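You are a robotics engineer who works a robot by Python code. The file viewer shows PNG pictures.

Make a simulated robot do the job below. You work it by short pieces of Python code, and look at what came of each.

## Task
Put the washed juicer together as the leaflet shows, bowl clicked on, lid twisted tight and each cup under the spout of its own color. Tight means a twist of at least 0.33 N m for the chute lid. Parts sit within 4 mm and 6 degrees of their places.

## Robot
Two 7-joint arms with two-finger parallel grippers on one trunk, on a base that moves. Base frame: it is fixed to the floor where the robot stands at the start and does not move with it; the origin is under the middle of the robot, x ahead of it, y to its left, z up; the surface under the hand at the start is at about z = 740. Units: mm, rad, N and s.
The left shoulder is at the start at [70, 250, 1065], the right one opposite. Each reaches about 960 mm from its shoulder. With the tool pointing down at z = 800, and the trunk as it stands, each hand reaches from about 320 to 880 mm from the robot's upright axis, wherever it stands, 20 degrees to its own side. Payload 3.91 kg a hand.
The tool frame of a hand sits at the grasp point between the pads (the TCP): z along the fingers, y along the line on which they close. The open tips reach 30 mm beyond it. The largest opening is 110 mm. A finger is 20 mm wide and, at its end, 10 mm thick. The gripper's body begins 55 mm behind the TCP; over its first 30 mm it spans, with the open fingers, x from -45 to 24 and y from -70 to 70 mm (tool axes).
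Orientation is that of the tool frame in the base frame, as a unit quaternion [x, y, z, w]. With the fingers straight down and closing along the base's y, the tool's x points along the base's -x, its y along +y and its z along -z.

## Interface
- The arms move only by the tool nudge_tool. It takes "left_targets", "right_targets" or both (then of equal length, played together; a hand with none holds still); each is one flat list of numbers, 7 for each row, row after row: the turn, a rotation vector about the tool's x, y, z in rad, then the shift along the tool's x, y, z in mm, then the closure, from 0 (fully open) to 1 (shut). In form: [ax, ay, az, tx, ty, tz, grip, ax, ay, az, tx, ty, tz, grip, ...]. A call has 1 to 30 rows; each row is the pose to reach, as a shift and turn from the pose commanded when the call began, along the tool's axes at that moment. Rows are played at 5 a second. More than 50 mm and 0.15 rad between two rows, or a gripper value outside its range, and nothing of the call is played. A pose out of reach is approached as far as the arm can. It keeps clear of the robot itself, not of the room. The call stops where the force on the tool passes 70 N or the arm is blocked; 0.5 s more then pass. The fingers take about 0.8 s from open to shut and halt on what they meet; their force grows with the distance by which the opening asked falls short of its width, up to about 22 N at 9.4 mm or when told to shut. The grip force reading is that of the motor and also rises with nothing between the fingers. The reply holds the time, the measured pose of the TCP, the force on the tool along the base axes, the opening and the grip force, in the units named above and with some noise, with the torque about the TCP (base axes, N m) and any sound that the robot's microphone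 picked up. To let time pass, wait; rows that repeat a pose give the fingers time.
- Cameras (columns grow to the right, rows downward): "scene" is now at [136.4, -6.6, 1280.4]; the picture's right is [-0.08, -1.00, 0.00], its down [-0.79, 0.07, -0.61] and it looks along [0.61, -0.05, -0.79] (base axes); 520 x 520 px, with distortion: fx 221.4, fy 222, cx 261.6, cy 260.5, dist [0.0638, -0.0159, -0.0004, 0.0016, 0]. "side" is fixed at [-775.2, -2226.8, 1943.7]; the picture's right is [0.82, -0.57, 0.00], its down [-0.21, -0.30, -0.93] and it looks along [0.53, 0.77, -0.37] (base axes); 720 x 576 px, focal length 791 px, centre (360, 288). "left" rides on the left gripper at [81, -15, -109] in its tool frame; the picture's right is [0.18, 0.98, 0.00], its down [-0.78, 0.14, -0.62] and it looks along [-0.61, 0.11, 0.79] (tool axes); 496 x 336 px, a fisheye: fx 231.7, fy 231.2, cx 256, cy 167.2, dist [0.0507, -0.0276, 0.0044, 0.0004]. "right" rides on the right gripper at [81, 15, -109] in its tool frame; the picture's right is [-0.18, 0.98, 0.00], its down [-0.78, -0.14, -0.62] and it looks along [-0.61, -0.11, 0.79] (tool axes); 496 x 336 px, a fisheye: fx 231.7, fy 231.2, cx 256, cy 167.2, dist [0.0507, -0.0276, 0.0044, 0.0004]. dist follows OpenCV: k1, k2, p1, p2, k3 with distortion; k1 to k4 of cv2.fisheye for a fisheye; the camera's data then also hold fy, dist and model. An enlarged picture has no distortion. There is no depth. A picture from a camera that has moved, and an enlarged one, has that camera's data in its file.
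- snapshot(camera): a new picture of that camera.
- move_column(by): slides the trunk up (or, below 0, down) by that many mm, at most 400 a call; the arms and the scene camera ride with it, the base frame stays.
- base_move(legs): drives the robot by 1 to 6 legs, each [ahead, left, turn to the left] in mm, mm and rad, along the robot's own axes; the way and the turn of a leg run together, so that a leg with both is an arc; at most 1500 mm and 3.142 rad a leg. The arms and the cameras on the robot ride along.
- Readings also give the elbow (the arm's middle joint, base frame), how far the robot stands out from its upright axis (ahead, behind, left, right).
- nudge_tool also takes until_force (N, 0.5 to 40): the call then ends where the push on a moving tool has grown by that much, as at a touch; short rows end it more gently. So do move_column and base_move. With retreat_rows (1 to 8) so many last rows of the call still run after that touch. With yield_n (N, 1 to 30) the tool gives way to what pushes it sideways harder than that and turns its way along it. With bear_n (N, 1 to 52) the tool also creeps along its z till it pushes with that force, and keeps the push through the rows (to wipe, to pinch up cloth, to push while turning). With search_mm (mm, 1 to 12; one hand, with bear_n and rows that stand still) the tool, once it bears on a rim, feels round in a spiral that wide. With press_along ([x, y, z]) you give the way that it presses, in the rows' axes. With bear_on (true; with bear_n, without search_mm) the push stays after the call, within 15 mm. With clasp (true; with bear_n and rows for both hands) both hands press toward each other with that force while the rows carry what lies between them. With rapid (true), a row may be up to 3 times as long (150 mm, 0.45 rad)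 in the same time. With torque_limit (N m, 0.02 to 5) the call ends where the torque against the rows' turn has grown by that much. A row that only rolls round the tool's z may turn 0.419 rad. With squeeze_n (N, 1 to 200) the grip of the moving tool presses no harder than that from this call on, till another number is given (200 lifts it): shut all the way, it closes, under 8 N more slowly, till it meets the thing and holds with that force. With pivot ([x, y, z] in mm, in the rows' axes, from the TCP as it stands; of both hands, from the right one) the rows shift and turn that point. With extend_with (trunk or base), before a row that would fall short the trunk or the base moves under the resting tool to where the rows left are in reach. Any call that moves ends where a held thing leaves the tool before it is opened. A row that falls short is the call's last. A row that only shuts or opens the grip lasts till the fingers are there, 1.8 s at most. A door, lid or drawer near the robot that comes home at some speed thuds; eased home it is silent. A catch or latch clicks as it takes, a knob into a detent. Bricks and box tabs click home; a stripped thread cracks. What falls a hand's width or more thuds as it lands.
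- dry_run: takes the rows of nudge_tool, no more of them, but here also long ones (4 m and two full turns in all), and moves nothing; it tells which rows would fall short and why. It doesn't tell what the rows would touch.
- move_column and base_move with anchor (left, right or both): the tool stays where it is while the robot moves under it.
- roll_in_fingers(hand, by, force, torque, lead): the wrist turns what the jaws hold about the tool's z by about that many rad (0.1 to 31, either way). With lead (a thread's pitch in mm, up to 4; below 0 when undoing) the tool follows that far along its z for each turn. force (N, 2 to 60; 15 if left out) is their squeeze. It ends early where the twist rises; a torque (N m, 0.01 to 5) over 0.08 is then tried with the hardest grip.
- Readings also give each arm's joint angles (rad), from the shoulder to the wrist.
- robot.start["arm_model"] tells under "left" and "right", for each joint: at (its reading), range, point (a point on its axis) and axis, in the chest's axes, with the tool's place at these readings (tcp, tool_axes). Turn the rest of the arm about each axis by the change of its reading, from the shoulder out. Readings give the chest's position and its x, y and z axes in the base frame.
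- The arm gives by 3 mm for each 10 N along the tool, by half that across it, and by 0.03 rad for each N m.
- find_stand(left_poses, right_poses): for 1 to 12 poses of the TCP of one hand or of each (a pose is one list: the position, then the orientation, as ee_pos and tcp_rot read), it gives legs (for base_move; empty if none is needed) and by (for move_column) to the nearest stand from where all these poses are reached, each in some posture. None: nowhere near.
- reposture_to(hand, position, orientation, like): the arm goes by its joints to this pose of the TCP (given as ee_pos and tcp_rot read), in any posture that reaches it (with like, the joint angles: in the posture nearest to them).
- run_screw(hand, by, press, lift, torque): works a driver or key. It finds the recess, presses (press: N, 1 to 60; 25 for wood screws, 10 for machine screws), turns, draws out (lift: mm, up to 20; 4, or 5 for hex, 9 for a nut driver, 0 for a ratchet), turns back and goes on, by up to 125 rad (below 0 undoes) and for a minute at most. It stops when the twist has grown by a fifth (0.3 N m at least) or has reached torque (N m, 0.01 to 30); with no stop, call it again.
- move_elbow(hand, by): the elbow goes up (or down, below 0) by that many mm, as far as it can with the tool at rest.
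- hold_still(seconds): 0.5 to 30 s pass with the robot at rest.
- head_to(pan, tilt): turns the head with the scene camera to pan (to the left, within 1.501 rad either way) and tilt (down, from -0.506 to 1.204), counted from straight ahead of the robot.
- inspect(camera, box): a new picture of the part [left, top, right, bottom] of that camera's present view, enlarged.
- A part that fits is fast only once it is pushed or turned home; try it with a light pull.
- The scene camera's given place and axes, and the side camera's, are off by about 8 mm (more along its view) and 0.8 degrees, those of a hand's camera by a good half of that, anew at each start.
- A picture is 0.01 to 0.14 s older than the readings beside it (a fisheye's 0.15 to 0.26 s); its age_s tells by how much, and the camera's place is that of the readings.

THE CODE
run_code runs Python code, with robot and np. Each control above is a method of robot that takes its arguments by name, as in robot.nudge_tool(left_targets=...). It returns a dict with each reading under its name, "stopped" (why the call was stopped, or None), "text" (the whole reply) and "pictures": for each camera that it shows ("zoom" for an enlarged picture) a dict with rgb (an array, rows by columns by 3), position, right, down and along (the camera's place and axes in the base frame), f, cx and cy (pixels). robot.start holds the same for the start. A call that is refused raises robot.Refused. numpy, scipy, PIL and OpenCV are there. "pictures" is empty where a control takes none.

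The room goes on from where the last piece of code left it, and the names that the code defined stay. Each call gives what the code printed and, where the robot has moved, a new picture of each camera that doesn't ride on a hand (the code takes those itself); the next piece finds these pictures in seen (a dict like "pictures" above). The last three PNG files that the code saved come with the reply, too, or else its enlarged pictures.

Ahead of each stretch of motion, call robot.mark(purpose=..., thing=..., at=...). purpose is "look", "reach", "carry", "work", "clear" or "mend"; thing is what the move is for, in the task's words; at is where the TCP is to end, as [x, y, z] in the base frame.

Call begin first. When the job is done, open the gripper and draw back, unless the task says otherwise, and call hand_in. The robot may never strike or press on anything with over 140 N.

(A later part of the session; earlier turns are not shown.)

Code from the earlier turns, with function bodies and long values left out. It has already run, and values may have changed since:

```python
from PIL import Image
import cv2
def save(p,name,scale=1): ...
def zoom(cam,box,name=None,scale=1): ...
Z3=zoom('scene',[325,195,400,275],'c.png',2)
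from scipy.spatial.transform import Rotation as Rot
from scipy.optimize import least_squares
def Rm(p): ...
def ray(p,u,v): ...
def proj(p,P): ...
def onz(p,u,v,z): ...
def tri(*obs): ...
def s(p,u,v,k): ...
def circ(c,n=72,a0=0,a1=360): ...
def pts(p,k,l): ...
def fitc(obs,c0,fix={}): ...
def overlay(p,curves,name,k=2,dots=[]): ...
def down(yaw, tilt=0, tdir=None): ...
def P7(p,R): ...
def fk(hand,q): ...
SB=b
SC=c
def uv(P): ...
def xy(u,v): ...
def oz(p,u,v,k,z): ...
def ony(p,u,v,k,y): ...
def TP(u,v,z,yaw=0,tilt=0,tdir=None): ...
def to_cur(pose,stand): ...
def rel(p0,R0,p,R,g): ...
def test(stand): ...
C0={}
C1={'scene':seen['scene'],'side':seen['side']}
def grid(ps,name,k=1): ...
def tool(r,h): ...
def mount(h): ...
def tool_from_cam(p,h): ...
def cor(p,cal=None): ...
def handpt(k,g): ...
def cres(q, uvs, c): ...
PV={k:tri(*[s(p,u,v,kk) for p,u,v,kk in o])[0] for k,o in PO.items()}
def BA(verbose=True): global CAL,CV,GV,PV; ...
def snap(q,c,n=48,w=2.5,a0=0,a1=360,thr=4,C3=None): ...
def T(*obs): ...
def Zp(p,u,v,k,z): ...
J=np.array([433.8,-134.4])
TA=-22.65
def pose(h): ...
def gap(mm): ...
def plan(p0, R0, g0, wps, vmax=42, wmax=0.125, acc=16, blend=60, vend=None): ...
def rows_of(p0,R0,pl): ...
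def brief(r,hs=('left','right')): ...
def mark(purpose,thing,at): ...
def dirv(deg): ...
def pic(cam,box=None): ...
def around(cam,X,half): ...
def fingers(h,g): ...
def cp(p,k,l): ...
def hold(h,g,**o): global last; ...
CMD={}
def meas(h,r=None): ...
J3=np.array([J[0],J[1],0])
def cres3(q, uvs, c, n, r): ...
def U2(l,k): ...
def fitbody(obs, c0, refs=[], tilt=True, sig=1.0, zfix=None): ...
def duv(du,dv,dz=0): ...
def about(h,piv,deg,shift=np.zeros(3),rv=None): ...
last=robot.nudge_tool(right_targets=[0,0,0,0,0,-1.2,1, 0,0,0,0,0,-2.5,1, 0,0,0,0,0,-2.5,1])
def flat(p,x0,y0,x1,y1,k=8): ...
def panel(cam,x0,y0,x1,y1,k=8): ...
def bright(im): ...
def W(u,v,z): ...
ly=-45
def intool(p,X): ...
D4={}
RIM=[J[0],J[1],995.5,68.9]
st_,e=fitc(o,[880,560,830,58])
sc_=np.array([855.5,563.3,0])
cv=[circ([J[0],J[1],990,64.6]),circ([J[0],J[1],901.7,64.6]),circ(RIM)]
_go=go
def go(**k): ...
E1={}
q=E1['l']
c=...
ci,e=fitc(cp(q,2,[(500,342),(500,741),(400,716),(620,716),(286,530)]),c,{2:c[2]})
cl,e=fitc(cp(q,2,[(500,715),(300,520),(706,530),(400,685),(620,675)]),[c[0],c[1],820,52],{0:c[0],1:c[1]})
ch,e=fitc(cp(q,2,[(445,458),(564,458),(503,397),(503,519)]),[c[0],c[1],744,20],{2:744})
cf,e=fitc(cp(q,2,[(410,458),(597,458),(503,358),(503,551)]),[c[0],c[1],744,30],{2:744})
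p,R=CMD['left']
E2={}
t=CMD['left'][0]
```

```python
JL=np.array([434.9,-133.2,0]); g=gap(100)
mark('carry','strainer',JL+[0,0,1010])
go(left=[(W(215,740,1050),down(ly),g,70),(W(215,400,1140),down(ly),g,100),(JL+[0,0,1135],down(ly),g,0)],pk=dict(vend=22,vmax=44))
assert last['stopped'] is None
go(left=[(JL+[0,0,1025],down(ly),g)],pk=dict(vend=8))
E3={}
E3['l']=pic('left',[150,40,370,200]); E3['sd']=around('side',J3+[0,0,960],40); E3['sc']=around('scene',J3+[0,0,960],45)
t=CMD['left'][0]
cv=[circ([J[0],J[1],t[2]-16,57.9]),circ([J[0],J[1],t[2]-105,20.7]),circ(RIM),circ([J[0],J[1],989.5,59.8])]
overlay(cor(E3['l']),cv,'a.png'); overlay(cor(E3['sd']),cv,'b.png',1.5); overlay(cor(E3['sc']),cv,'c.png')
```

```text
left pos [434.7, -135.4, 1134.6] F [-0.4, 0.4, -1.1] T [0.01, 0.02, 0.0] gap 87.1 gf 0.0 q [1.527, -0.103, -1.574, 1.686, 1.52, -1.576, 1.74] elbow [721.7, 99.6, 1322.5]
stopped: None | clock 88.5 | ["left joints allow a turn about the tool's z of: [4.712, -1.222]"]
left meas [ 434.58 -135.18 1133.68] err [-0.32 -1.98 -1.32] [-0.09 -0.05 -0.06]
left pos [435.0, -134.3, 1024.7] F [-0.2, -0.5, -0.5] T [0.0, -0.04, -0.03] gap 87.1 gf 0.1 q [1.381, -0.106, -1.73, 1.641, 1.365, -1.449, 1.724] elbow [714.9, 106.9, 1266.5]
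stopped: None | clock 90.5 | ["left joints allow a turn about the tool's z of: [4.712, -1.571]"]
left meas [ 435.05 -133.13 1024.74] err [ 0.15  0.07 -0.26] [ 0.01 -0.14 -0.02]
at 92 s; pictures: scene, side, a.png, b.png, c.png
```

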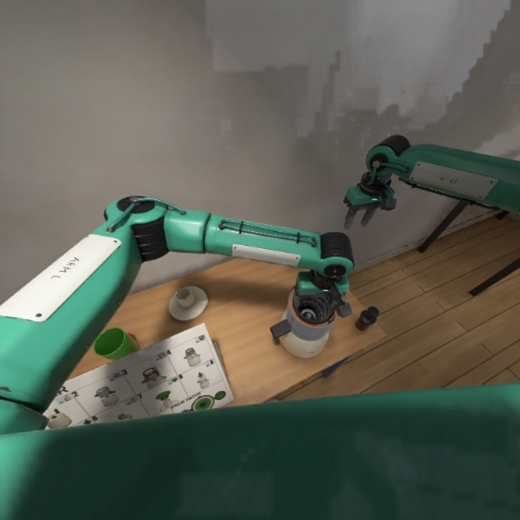

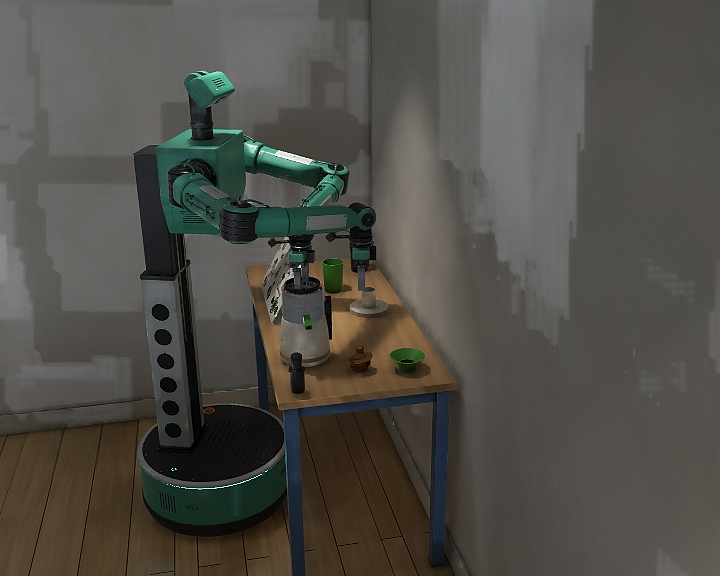

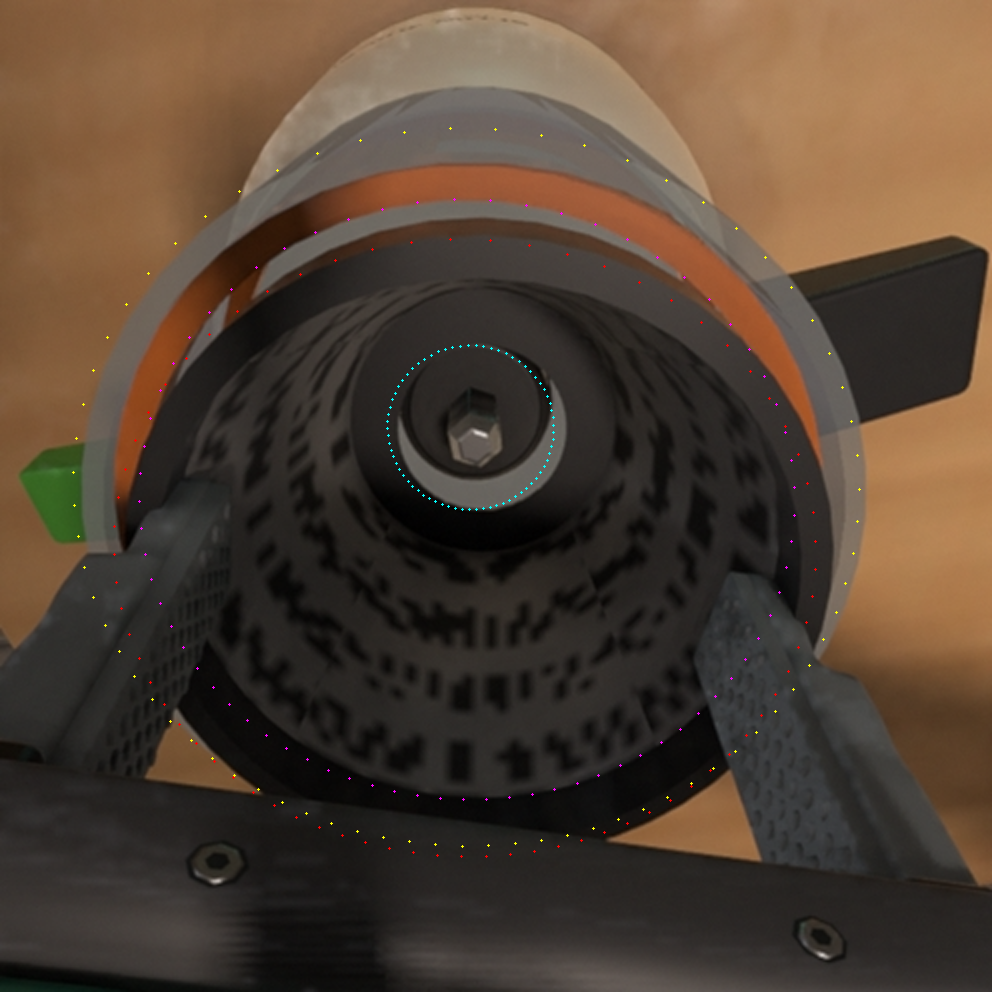

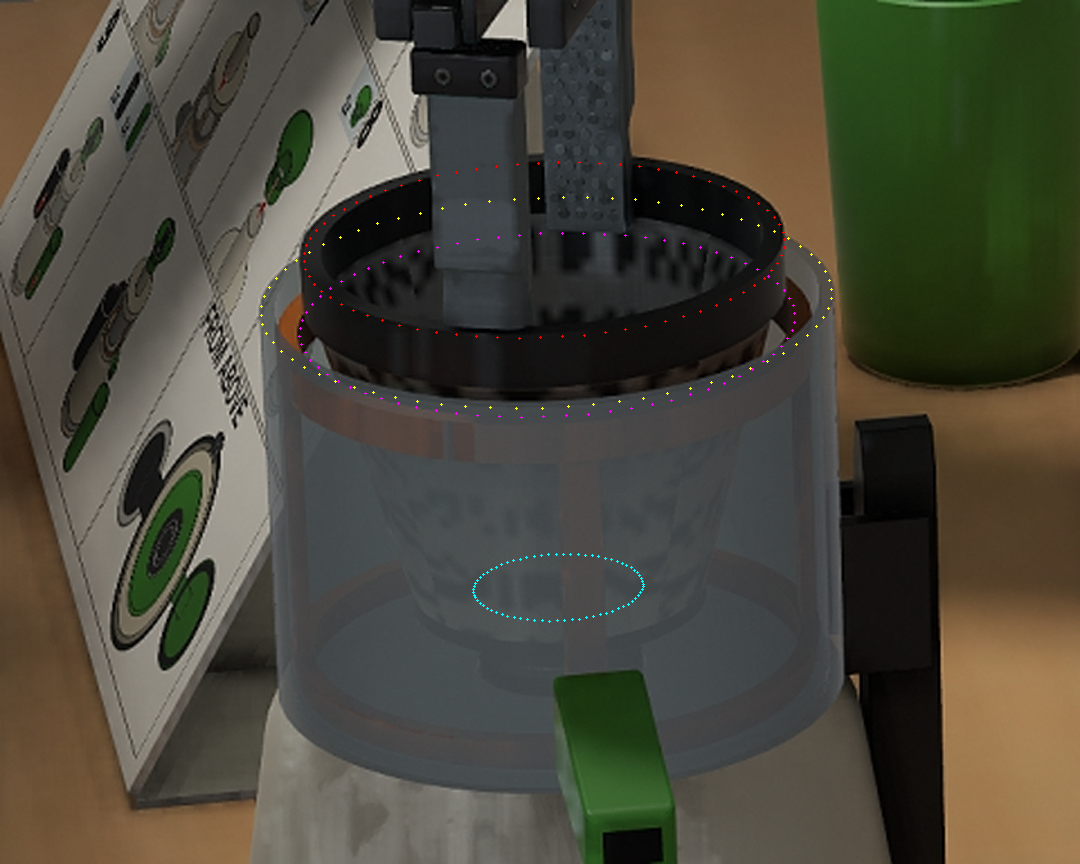

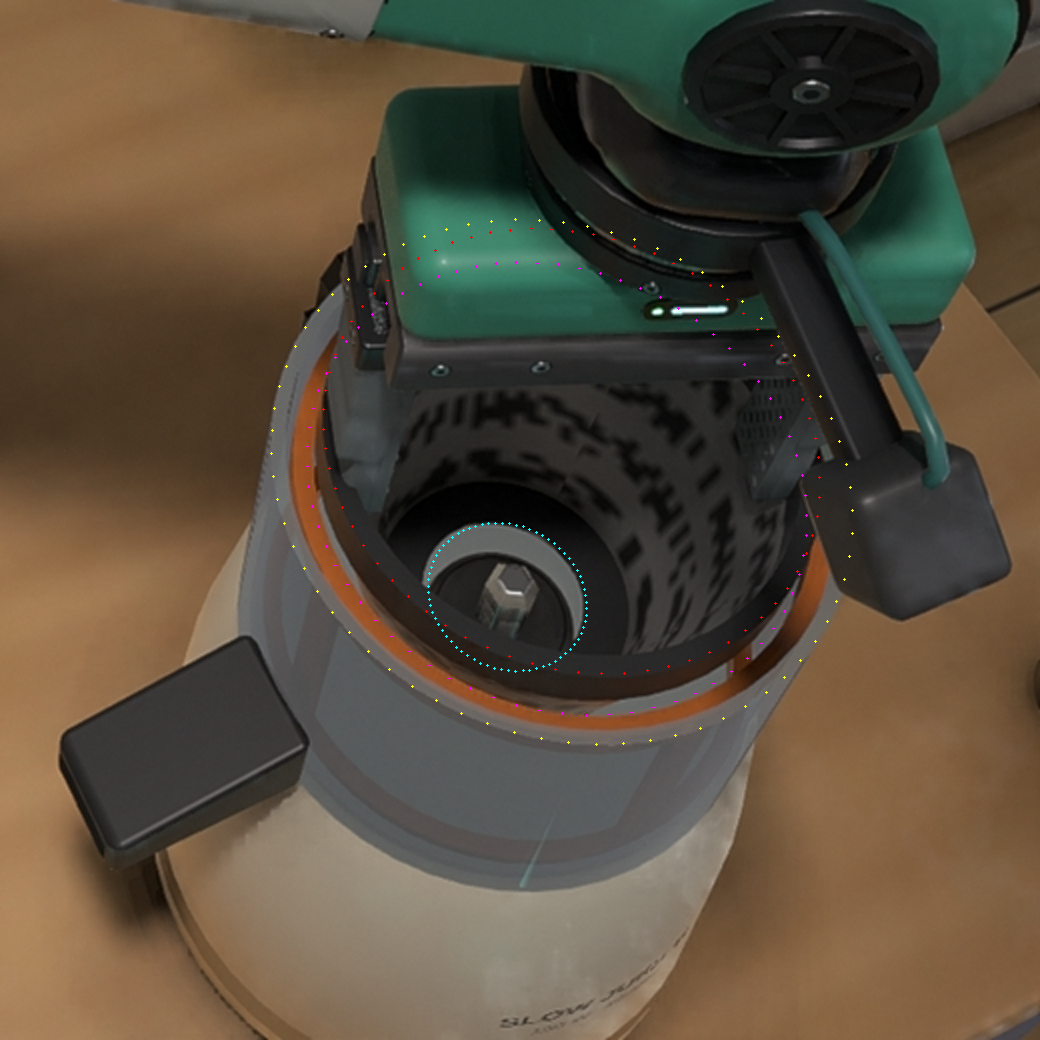

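```python
obs=[(E3['l'],U2([(398,428),(566,428),(482,510)],2),3,20.7),(E3['l'],U2([(128,540),(832,560),(480,236)],2),92.5,57.9),
 (E3['sc'],U2([(422,585),(497,523),(585,605)],2),3,20.7),(E3['sc'],U2([(620,698),(470,668)],2),78.5,57.9),(E3['sc'],U2([(322,430)],2),90,57.9),
 (E3['sd'],U2([(300,255),(784,238),(570,155)],1.5),92.5,57.9),(E3['sd'],U2([(540,388)],1.5),78.5,57.9)]
refs=[(E3['l'],U2([(82,490),(866,495)],2),RIM),(E3['l'],U2([(475,479),(415,447),(540,440)],2),[J[0],J[1],904.5,19.6]),(E3['l'],U2([(475,201)],2),[J[0],J[1],989.5,59.8]),
 (E3['sc'],U2([(273,440),(620,744),(450,709),(800,661)],2),RIM),(E3['sc'],U2([(495,553),(572,632)],2),[J[0],J[1],904.5,19.6]),(E3['sd'],U2([(261,314),(833,292),(540,409)],1.5),RIM)]
x=fitbody(obs,[J[0],J[1],916],refs)
d=-np.r_[x[:2]-J,0]; assert np.linalg.norm(d)<3.5
p,R=CMD['left']; p1=p+d+[0,0,-2]
mark('carry','strainer',p1+[0,0,-14])
go(left=[(p1,R,g,0),(p1+[0,0,-19],R,g)],opts=dict(until_force=4),pk=dict(vmax=4,acc=1.5,vend=1.5),gain=0)
E4={}
E4['l']=pic('left',[150,40,370,200]); E4['sd']=around('side',J3+[0,0,960],40)
cv=[circ([J[0],J[1],993.3,57.9]),circ([J[0],J[1],904,20.7]),circ(RIM)]
overlay(cor(E4['l']),cv,'a.png'); overlay(cor(E4['sd']),cv,'b.png',1.5)
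```

```text
centre [ 434.61 -133.08  917.88] uv [0.24 1.53] lean deg x,y [-0.47 -0.23] cam shifts [-0.81 -1.11  0.68  0.29  0.09  0.04 -0.08  0.25  0.24] rms 0.56
left pos [435.4, -134.7, 1008.8] F [-0.4, -0.3, -0.9] T [0.04, 0.08, -0.01] gap 87.1 gf 0.0 q [1.356, -0.108, -1.747, 1.618, 1.344, -1.431, 1.71] elbow [710.0, 106.0, 1254.9]
stopped: stopped in row 7 (left hand): the force on the tool changed by as much as was asked; the commanded pose now lies on the row's line, as far along as the tool got | clock 94.5 | ["left joints allow a turn about the tool's z of: [4.712, -1.571]", "stopped in row 7 (left hand): the force on the tool changed by as much as was asked; the commanded pose now lies on the row's line, as far along as the tool got"]
left meas [ 434.66 -134.11 1008.21] err [0.51 0.39 4.3 ] [-0.04  0.14 -0.01]
at 96 s; pictures: scene, side, a.png, b.png
```

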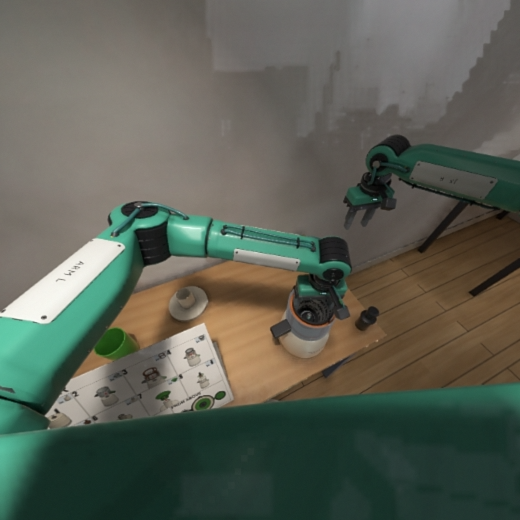

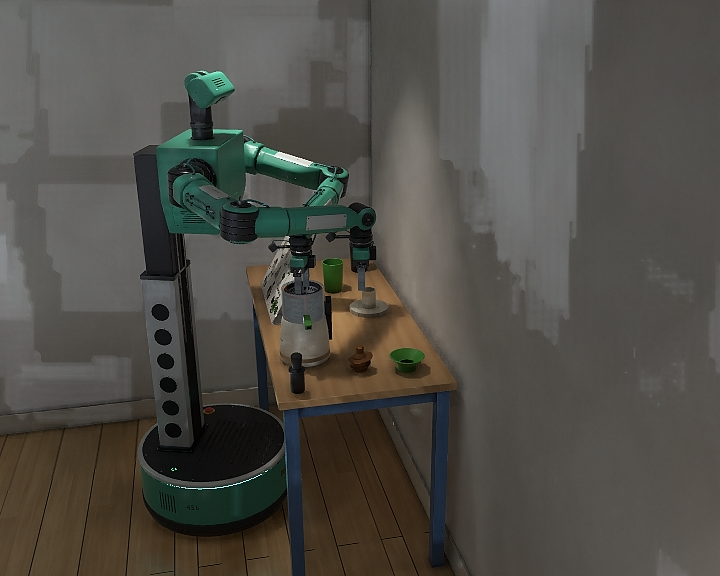

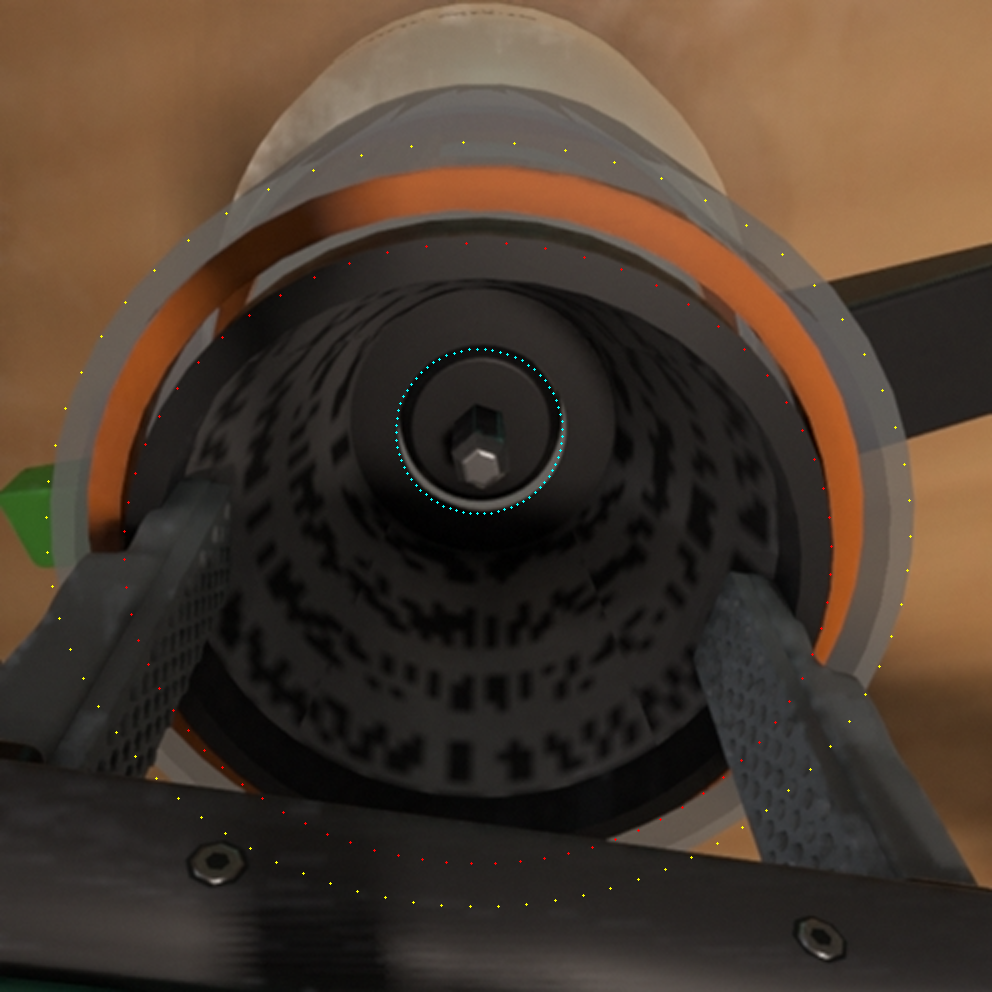

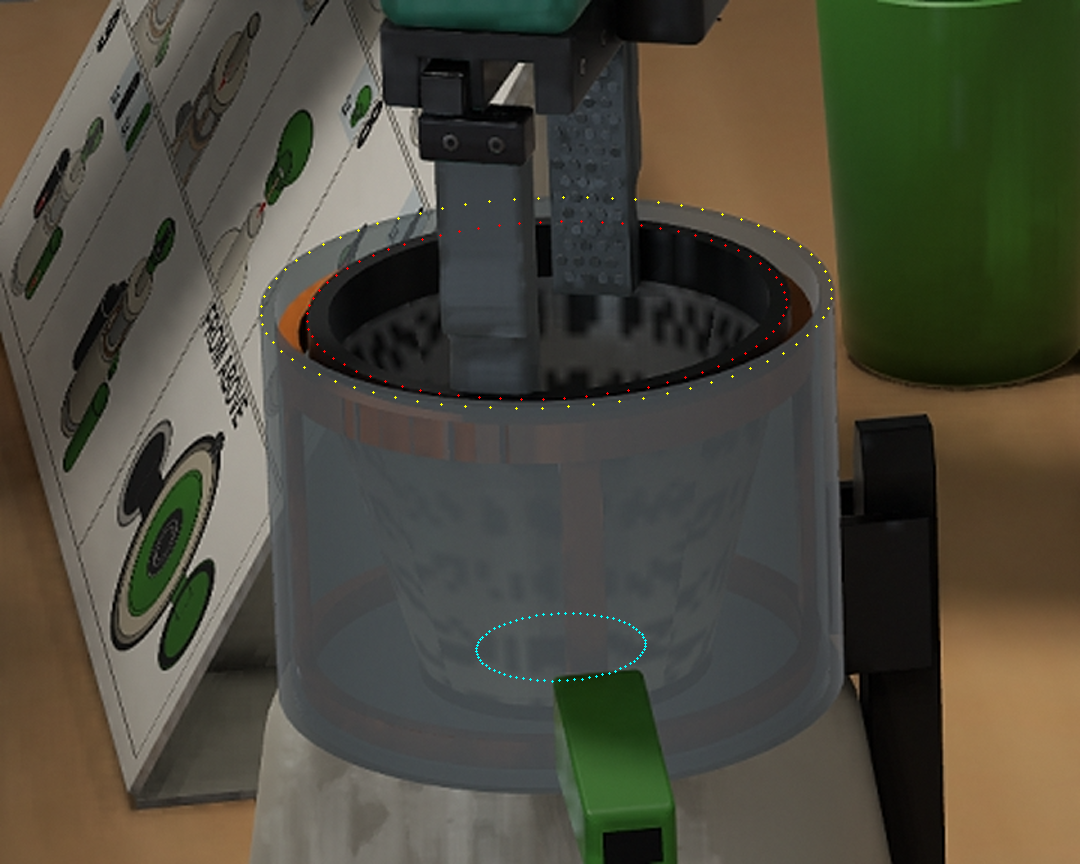

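```python
p,R=CMD['left']; LC=np.array([841.9,70.2,0]); lyl=35
mark('clear','strainer',LC+[0,0,890])
go(left=[(p+[0,0,80],R,gap(74),40),(W(200,232,1075),down(0),gap(76),90),(LC+[0,0,985],down(lyl),gap(78),60),(LC+[0,0,890],down(lyl),gap(78))],first={'left':gap(74)},pk=dict(vend=10))
F1={}
F1['sc']=around('scene',J3+[0,0,960],45); F1['aug']=around('scene',PV['augtop']-[0,0,30],22); F1['sda']=around('side',PV['augtop']-[0,0,40],25)
overlay(cor(F1['sc']),cv,'a.png'); overlay(cor(F1['aug']),[circ(list(PV['augtop'])+[12.5],30)],'b.png'); overlay(cor(F1['sda']),[circ(list(PV['augtop'])+[12.5],30),circ(list(PV['augtop'][:2])+[740.5,25],40)],'c.png',1.5)
```

```text
left pos [842.5, 71.2, 894.1] F [0.4, 0.2, -0.3] T [-0.01, 0.01, 0.0] gap 77.1 gf 0.0 q [1.175, 0.756, -1.686, 1.609, 1.241, -1.204, 2.283] elbow [848.8, 417.7, 1223.6]
stopped: None | clock 101.3 | ["left joints allow a turn about the tool's z of: [5.236, -0.698]"]
left meas [841.67  71.14 893.68] err [-0.23  0.94  3.68] [ 0.04 -0.25  0.14]
at 101 s; pictures: scene, side, a.png, b.png, c.png
```

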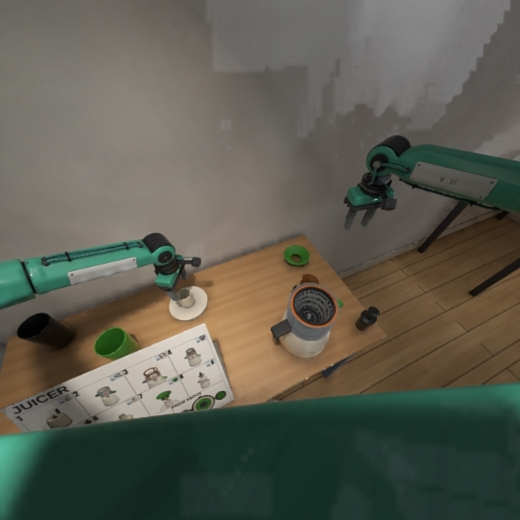

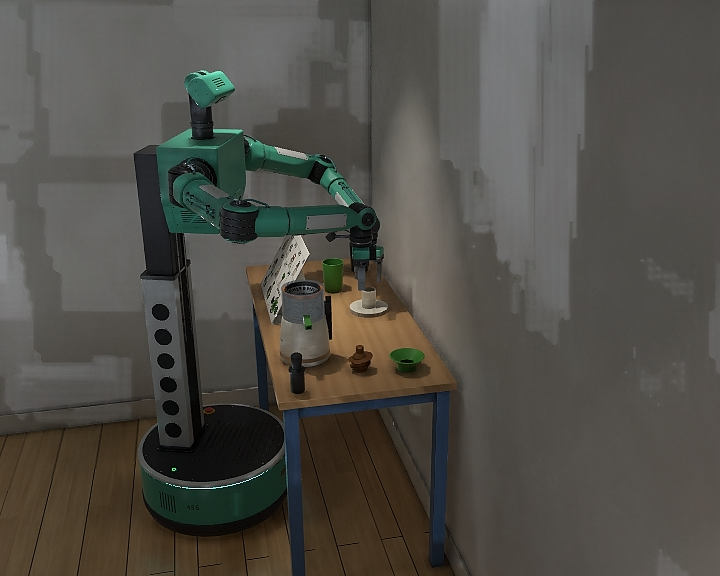

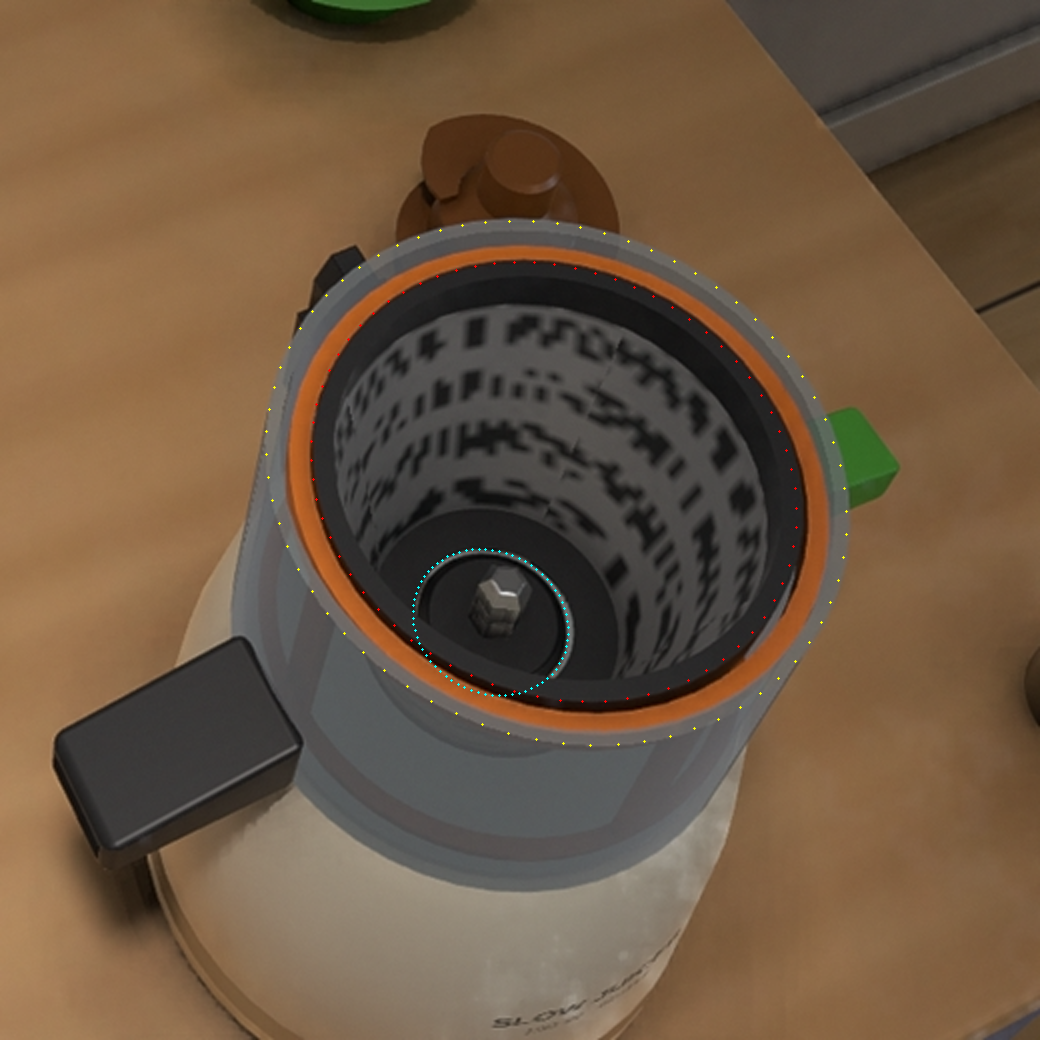

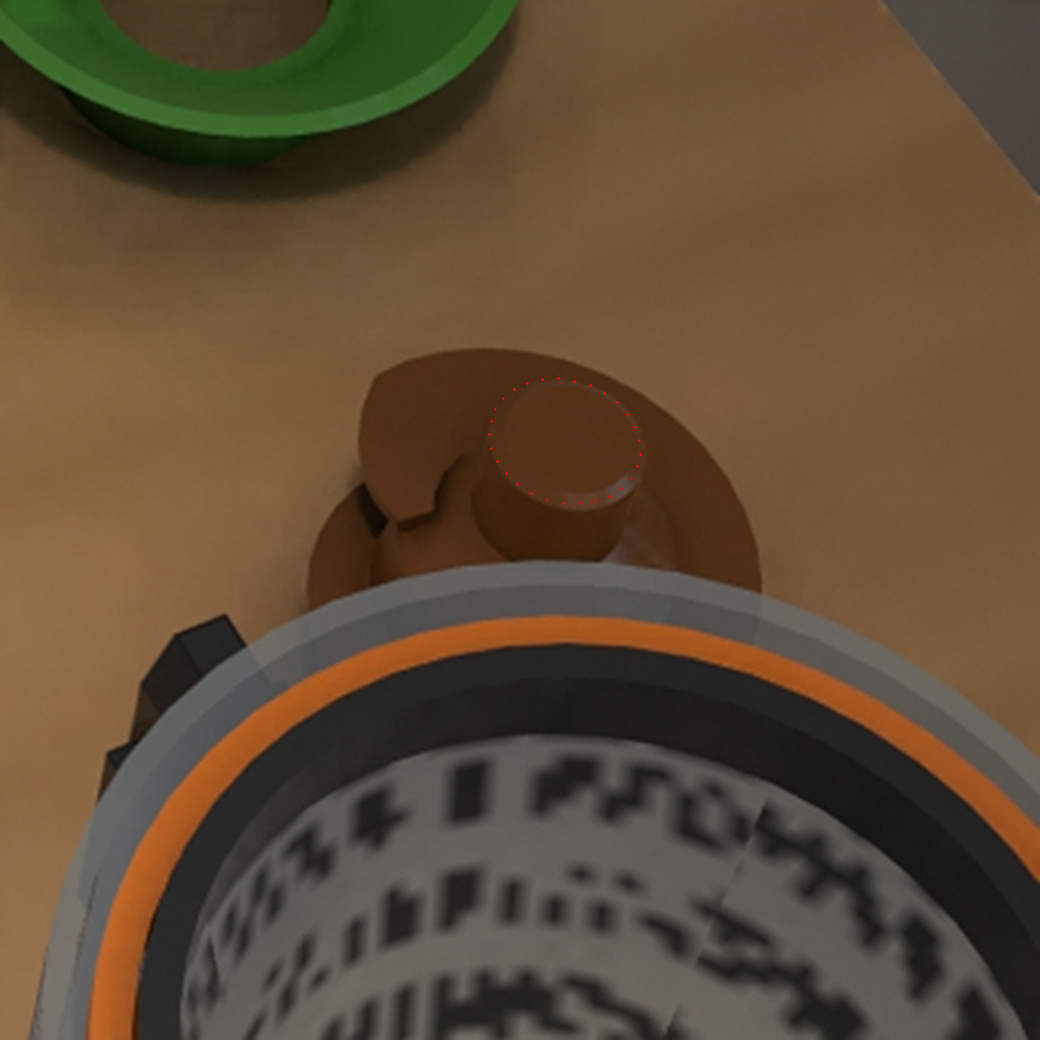

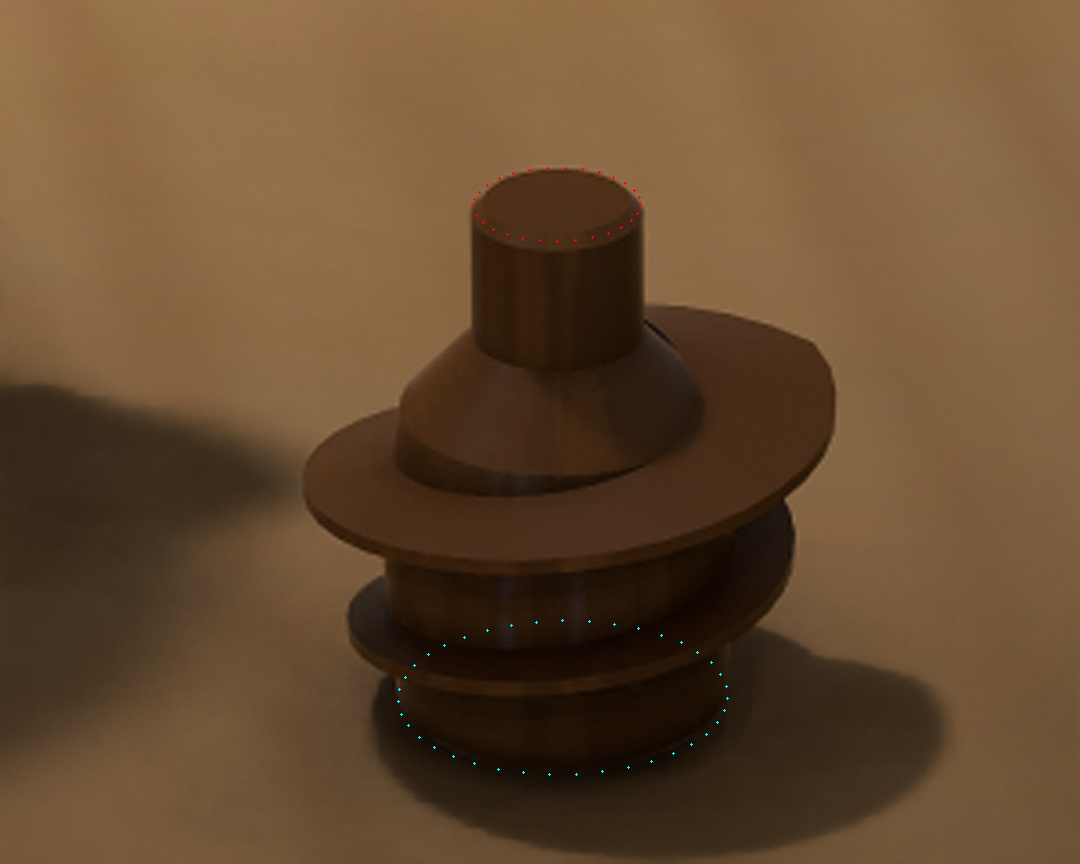

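```python
A=PV['augtop']
def pol(X,c=A): d=X[:2]-c[:2]; return np.round([np.degrees(np.arctan2(d[1],d[0]))-TA,np.linalg.norm(d),X[2]-740.5],1)
X,e=T((F1['aug'],376,377,2),(F1['sda'],812,343,1.5),(C1['sc_hop'],531,663,2)); print('corner',pol(X),e)
X,e=T((F1['aug'],398,520,2),(Z3,355,629,2),(C1['sc_hop'],546,755,2)); print('end outer',pol(X),e)
X,e=T((F1['aug'],433,511,2),(Z3,382,627,2),(C1['sc_hop'],568,748,2)); print('end inner',pol(X),e)
sh=PV['shaft']
print('hex',[pol(Zp(C1['r_base'],u,v,2,924),sh)[0] for u,v in [(447,454),(457,431),(480,431),(491,454),(481,478),(457,478)]])
im=panel('scene',84,119,108,143,36); Image.fromarray(np.clip((im/255.)**0.5*330,0,255).astype(np.uint8)).save('a.png')
im=flat(C0['leaf'],30,150,80,200,18); Image.fromarray(np.clip((im/255.)**0.6*300,0,255).astype(np.uint8)).save('b.png')
```

```text
corner [10.  41.3 51.6] [0.3, 0.1, 0.2]
end outer [61.2 23.6 54.9] [0.2, 0.1, 0.1]
end inner [63.5 18.4 60.2] [0.1, 0.2, 0.1]
hex [np.float64(-118.7), np.float64(175.4), np.float64(116.9), np.float64(59.7), np.float64(1.4), np.float64(-55.8)]
at 101 s; pictures: a.png, b.png
```

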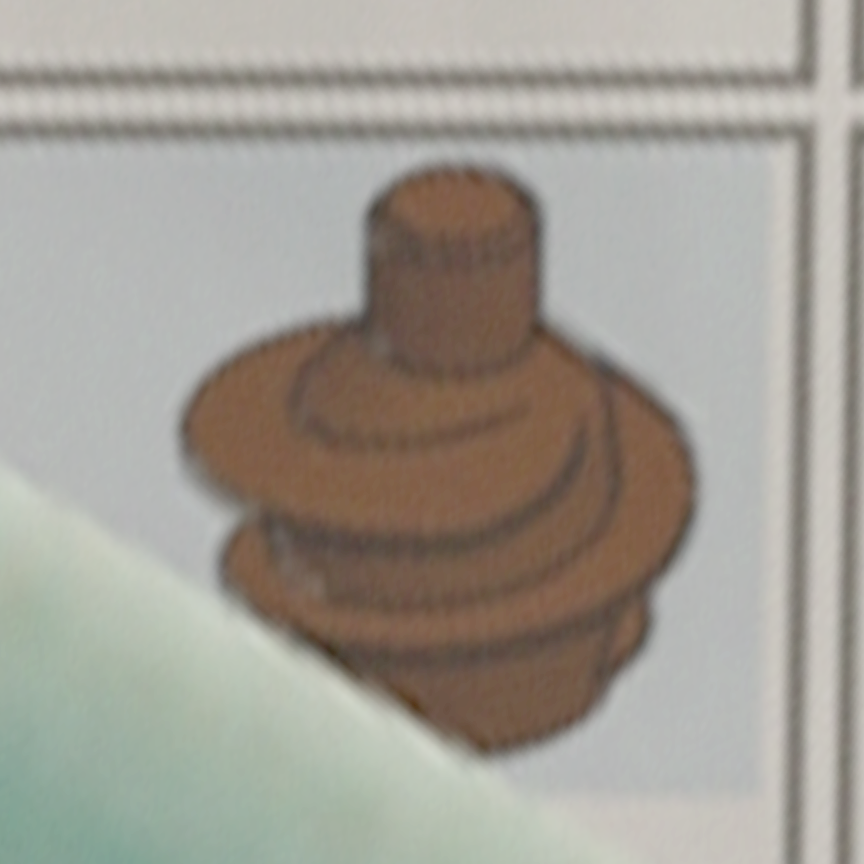

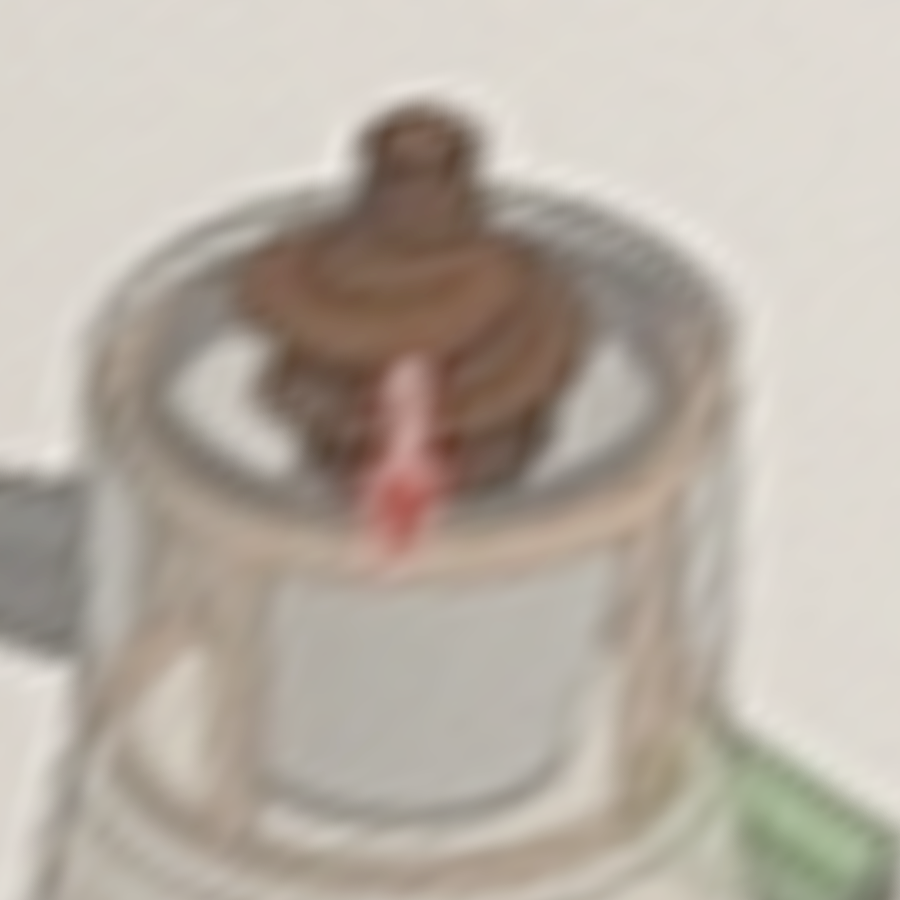

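```python
def helix(th):  # th relative to the corner, deg
    r=np.where(th<=0,41.3+th*6.4/360,41.3-th*17.7/51); return r,50.6+th*22/360
ths=np.linspace(-620,51,1500)
P1=np.array([(365,325),(250,352),(200,390),(185,430),(200,470),(260,507),(330,535),(400,545),(470,540),(540,500),(575,460),(585,425),(560,338),(640,395),(680,440),(695,490),(680,550),(640,595),(560,630),(460,655),(370,655),(280,625),(225,580),(235,540)],float)
def icon(x,r,z,az):
    s_,e,x0,y0,ro=x[:5]; X=r*np.sin(np.radians(az)); Y=r*np.cos(np.radians(az))*np.sin(e)-z*np.cos(e)
    return np.c_[x0+s_*(X+ro*Y),y0+s_*Y]
def rs(x):
    r,z=helix(ths); C=icon(x,r,z,ths+x[5]); d=np.linalg.norm(P1[:,None]-C[None],axis=2).min(1)
    a=np.linspace(0,360,400); K=icon(x,12.8+0*a,81.3+0*a,a); K2=icon(x,12.8+0*a,62+0*a,a); K3=icon(x,24.5+0*a,0*a,a)
    dk=[np.linalg.norm(K-q,axis=1).min() for q in[(455,167),(369,215),(540,215)]]+[np.linalg.norm(K2-(455,375),axis=1).min()]+[np.linalg.norm(K3-q,axis=1).min() for q in[(490,752),(560,730)]]
    return np.r_[d,dk,x[4]*200]
best=[]
for a0 in(-60,-30,0,30,60):
    r=least_squares(rs,[6.6,.52,455,675,0,a0],x_scale=[.1,.01,3,3,.01,3]); print(r.x,r.cost); best.append((r.cost,r.x))
x=min(best,key=lambda b:b[0])[1]
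im=np.array(Image.open('a.png')); r_,z_=helix(ths)
for q in icon(x,r_,z_,ths+x[5])[::8]: cv2.circle(im,(int(q[0]),int(q[1])),2,(0,255,255),-1)
Image.fromarray(im).save('b.png')
```

```text
[  6.72   0.56 443.78 683.19  -0.03   3.9 ] 562.2719621091956
[  6.73   0.57 445.7  681.81  -0.02   4.38] 558.7570752783737
[  6.73   0.57 445.76 681.81  -0.02   4.68] 558.5206490672217
[  6.73   0.57 444.89 682.4   -0.02   6.98] 564.0372527950702
[  6.78   0.54 445.05 675.77  -0.01  53.78] 3507.114472170511
at 101 s; pictures: b.png
```

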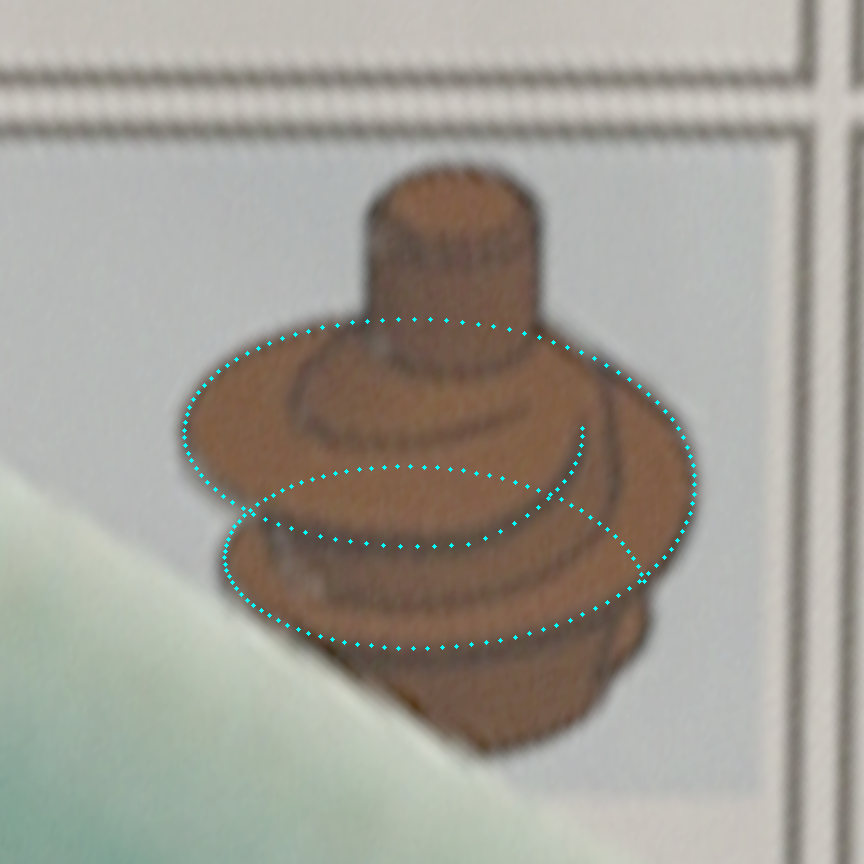

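```python
AC=np.array([A[0],A[1],0]); ay=-28
mark('reach','auger',AC+[0,0,834.5])
go(right=[(AC+[0,0,960],down(ay),gap(48),60),(AC+[0,0,868],down(ay),gap(48))],pk=dict(vend=10))
F2={}
F2['r']=pic('right',[190,70,330,210]); F2['sd']=around('side',A+[0,0,0],28)
cv=[circ(list(A)+[12.5],30),fingers('right',48)]
overlay(cor(F2['r']),cv,'a.png'); overlay(cor(F2['sd']),cv,'b.png',1.5)
```

```text
right pos [536.2, -315.3, 866.4] F [0.6, 0.3, -0.2] T [0.01, -0.02, -0.01] gap 48.2 gf 0.1 q [1.201, 0.674, -1.761, 1.449, -1.836, 1.126, -2.52] elbow [201.6, -335.5, 1221.7]
stopped: None | clock 103.6 | ["right joints allow a turn about the tool's z of: [6.109, -0.349]"]
right meas [ 536.09 -314.79  867.26] err [ 1.95  0.35 -0.74] [-0.02  0.05 -0.14]
at 104 s; pictures: scene, side, a.png, b.png
```

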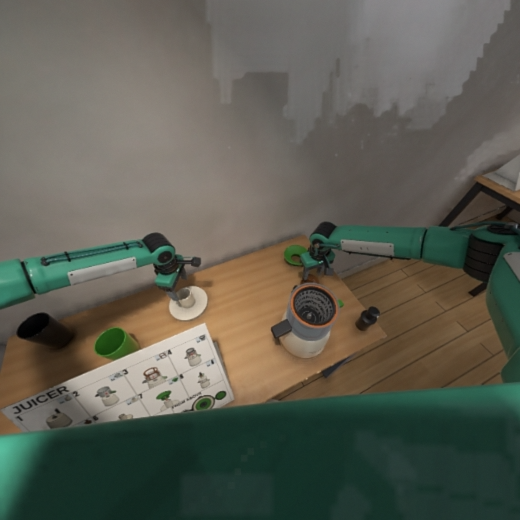

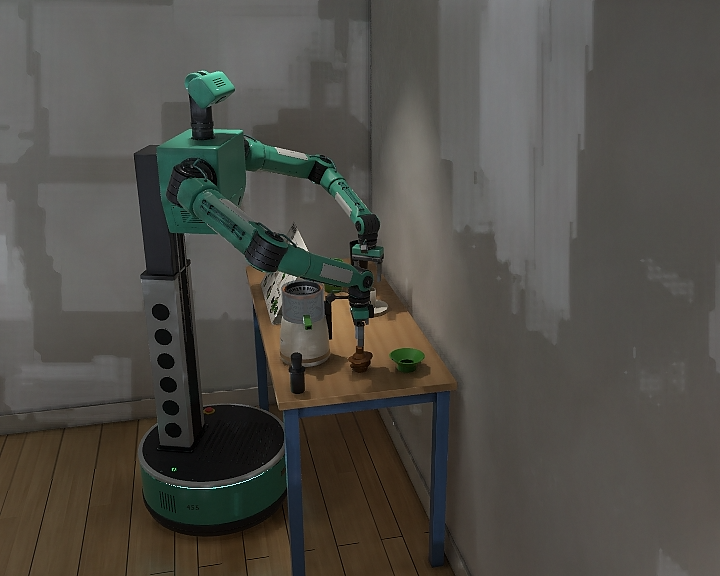

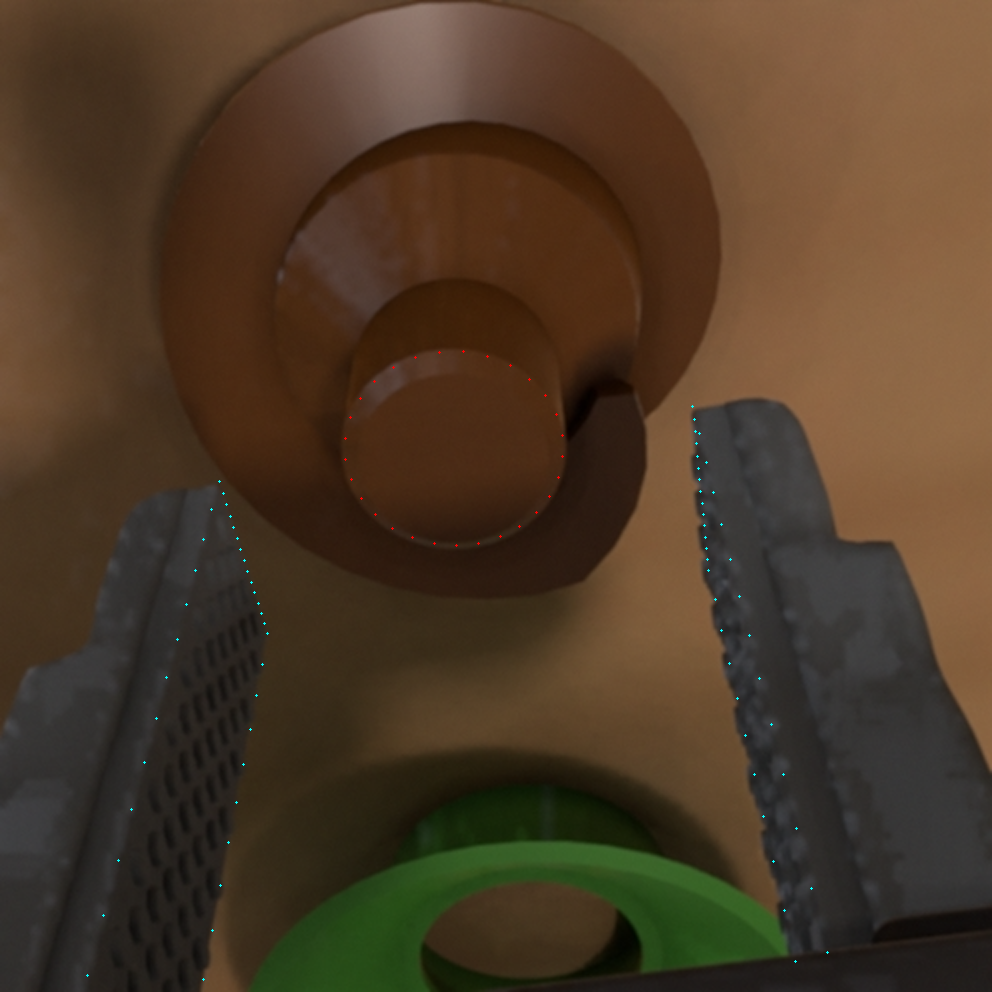

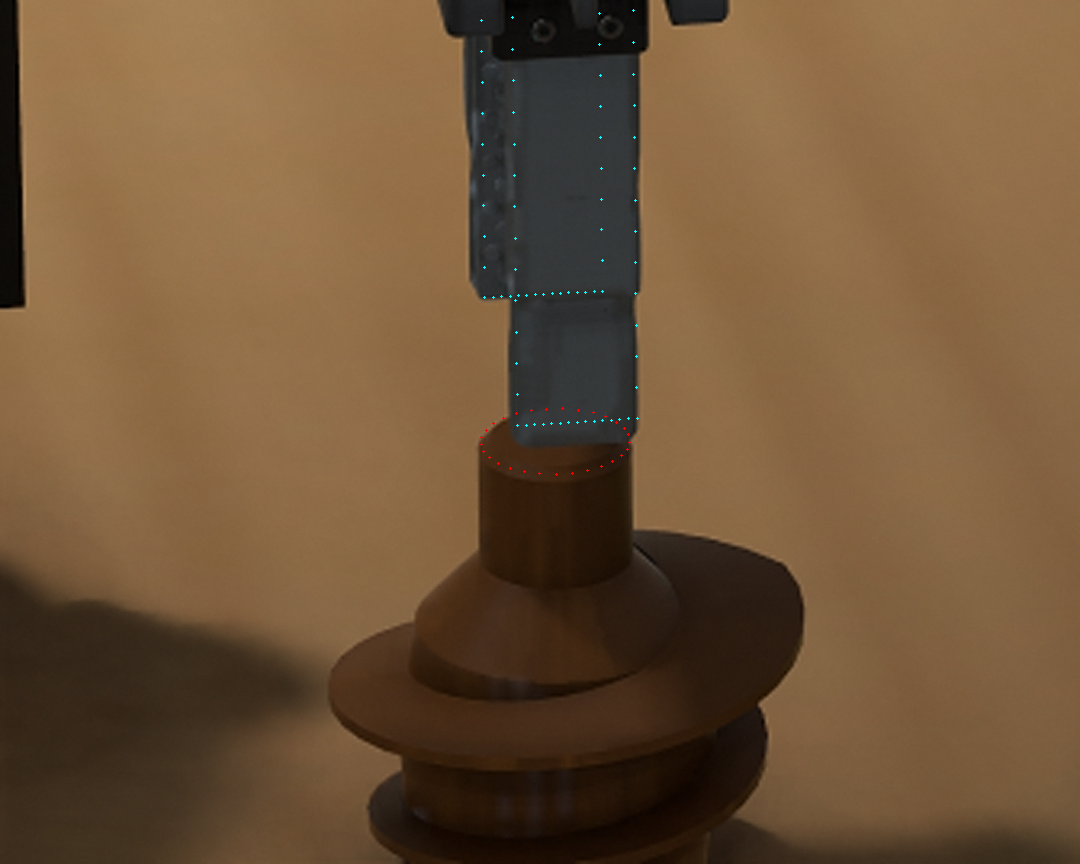

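```python
print(intool(F2['r'],A))
p,R=CMD['right']; k=intool(F2['r'],A); t=p+R.apply([0.8*k[0],0.8*k[1],33.0])
go(right=[(t,R,gap(40))],then={'right':1.0},pk=dict(acc=10))
assert 21<last['right_finger_gap']<28 and last['stopped'] is None
F3={}; F3['r']=pic('right',[190,70,330,210])
p,R=CMD['right']; R2=Rot.from_euler('z',-30.7,degrees=True)*R
mark('carry','auger',J3+[0,0,1000])
go(right=[(p+[0,0,300],Rot.from_euler('z',-15,degrees=True)*R,1.0,75),(J3+[0,0,1135],R2,1.0,45),(J3+[0,0,1028],R2,1.0)],pk=dict(vend=8))
F3['r2']=pic('right',[190,70,330,210]); F3['sc']=around('scene',J3+[0,0,980],40); F3['sd']=around('side',J3+[0,0,980],36)
t=CMD['right'][0]
cv=[circ([J[0],J[1],t[2]-11,12.6],30),circ([J[0],J[1],993.3,57.9]),circ([J[0],J[1],t[2]-94,24.5],40),circ(RIM)]
overlay(cor(F3['r2']),cv,'a.png'); overlay(cor(F3['sd']),cv,'b.png',1.5); overlay(cor(F3['sc']),cv,'c.png')
```

```text
[ 1.16 -1.56 44.72]
right pos [534.3, -315.4, 835.5] F [0.5, 0.0, 0.7] T [0.0, -0.03, -0.04] gap 25.3 gf 22.0 q [1.154, 0.648, -1.766, 1.386, -1.848, 1.075, -2.55] elbow [209.6, -330.5, 1206.8]
stopped: None | clock 105.5 | ["right joints allow a turn about the tool's z of: [5.76, -0.349]"]
right meas [ 534.21 -315.33  836.22] err [0.8  0.35 1.48] [ 0.12 -0.16  0.29]
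right pos [434.1, -132.9, 1027.6] F [0.0, 0.1, -2.0] T [-0.01, 0.01, 0.04] gap 25.3 gf 22.4 q [1.353, 0.85, -1.731, 2.265, -1.899, 1.421, -1.403] elbow [144.7, -353.6, 1283.7]
stopped: None | clock 109.3 | ["right joints allow a turn about the tool's z of: [4.538, -1.571]"]
right meas [ 434.25 -133.23 1027.62] err [ 0.45  1.17 -0.38] [-0.25  0.03  0.12]
at 109 s; pictures: scene, side, a.png, b.png, c.png
```

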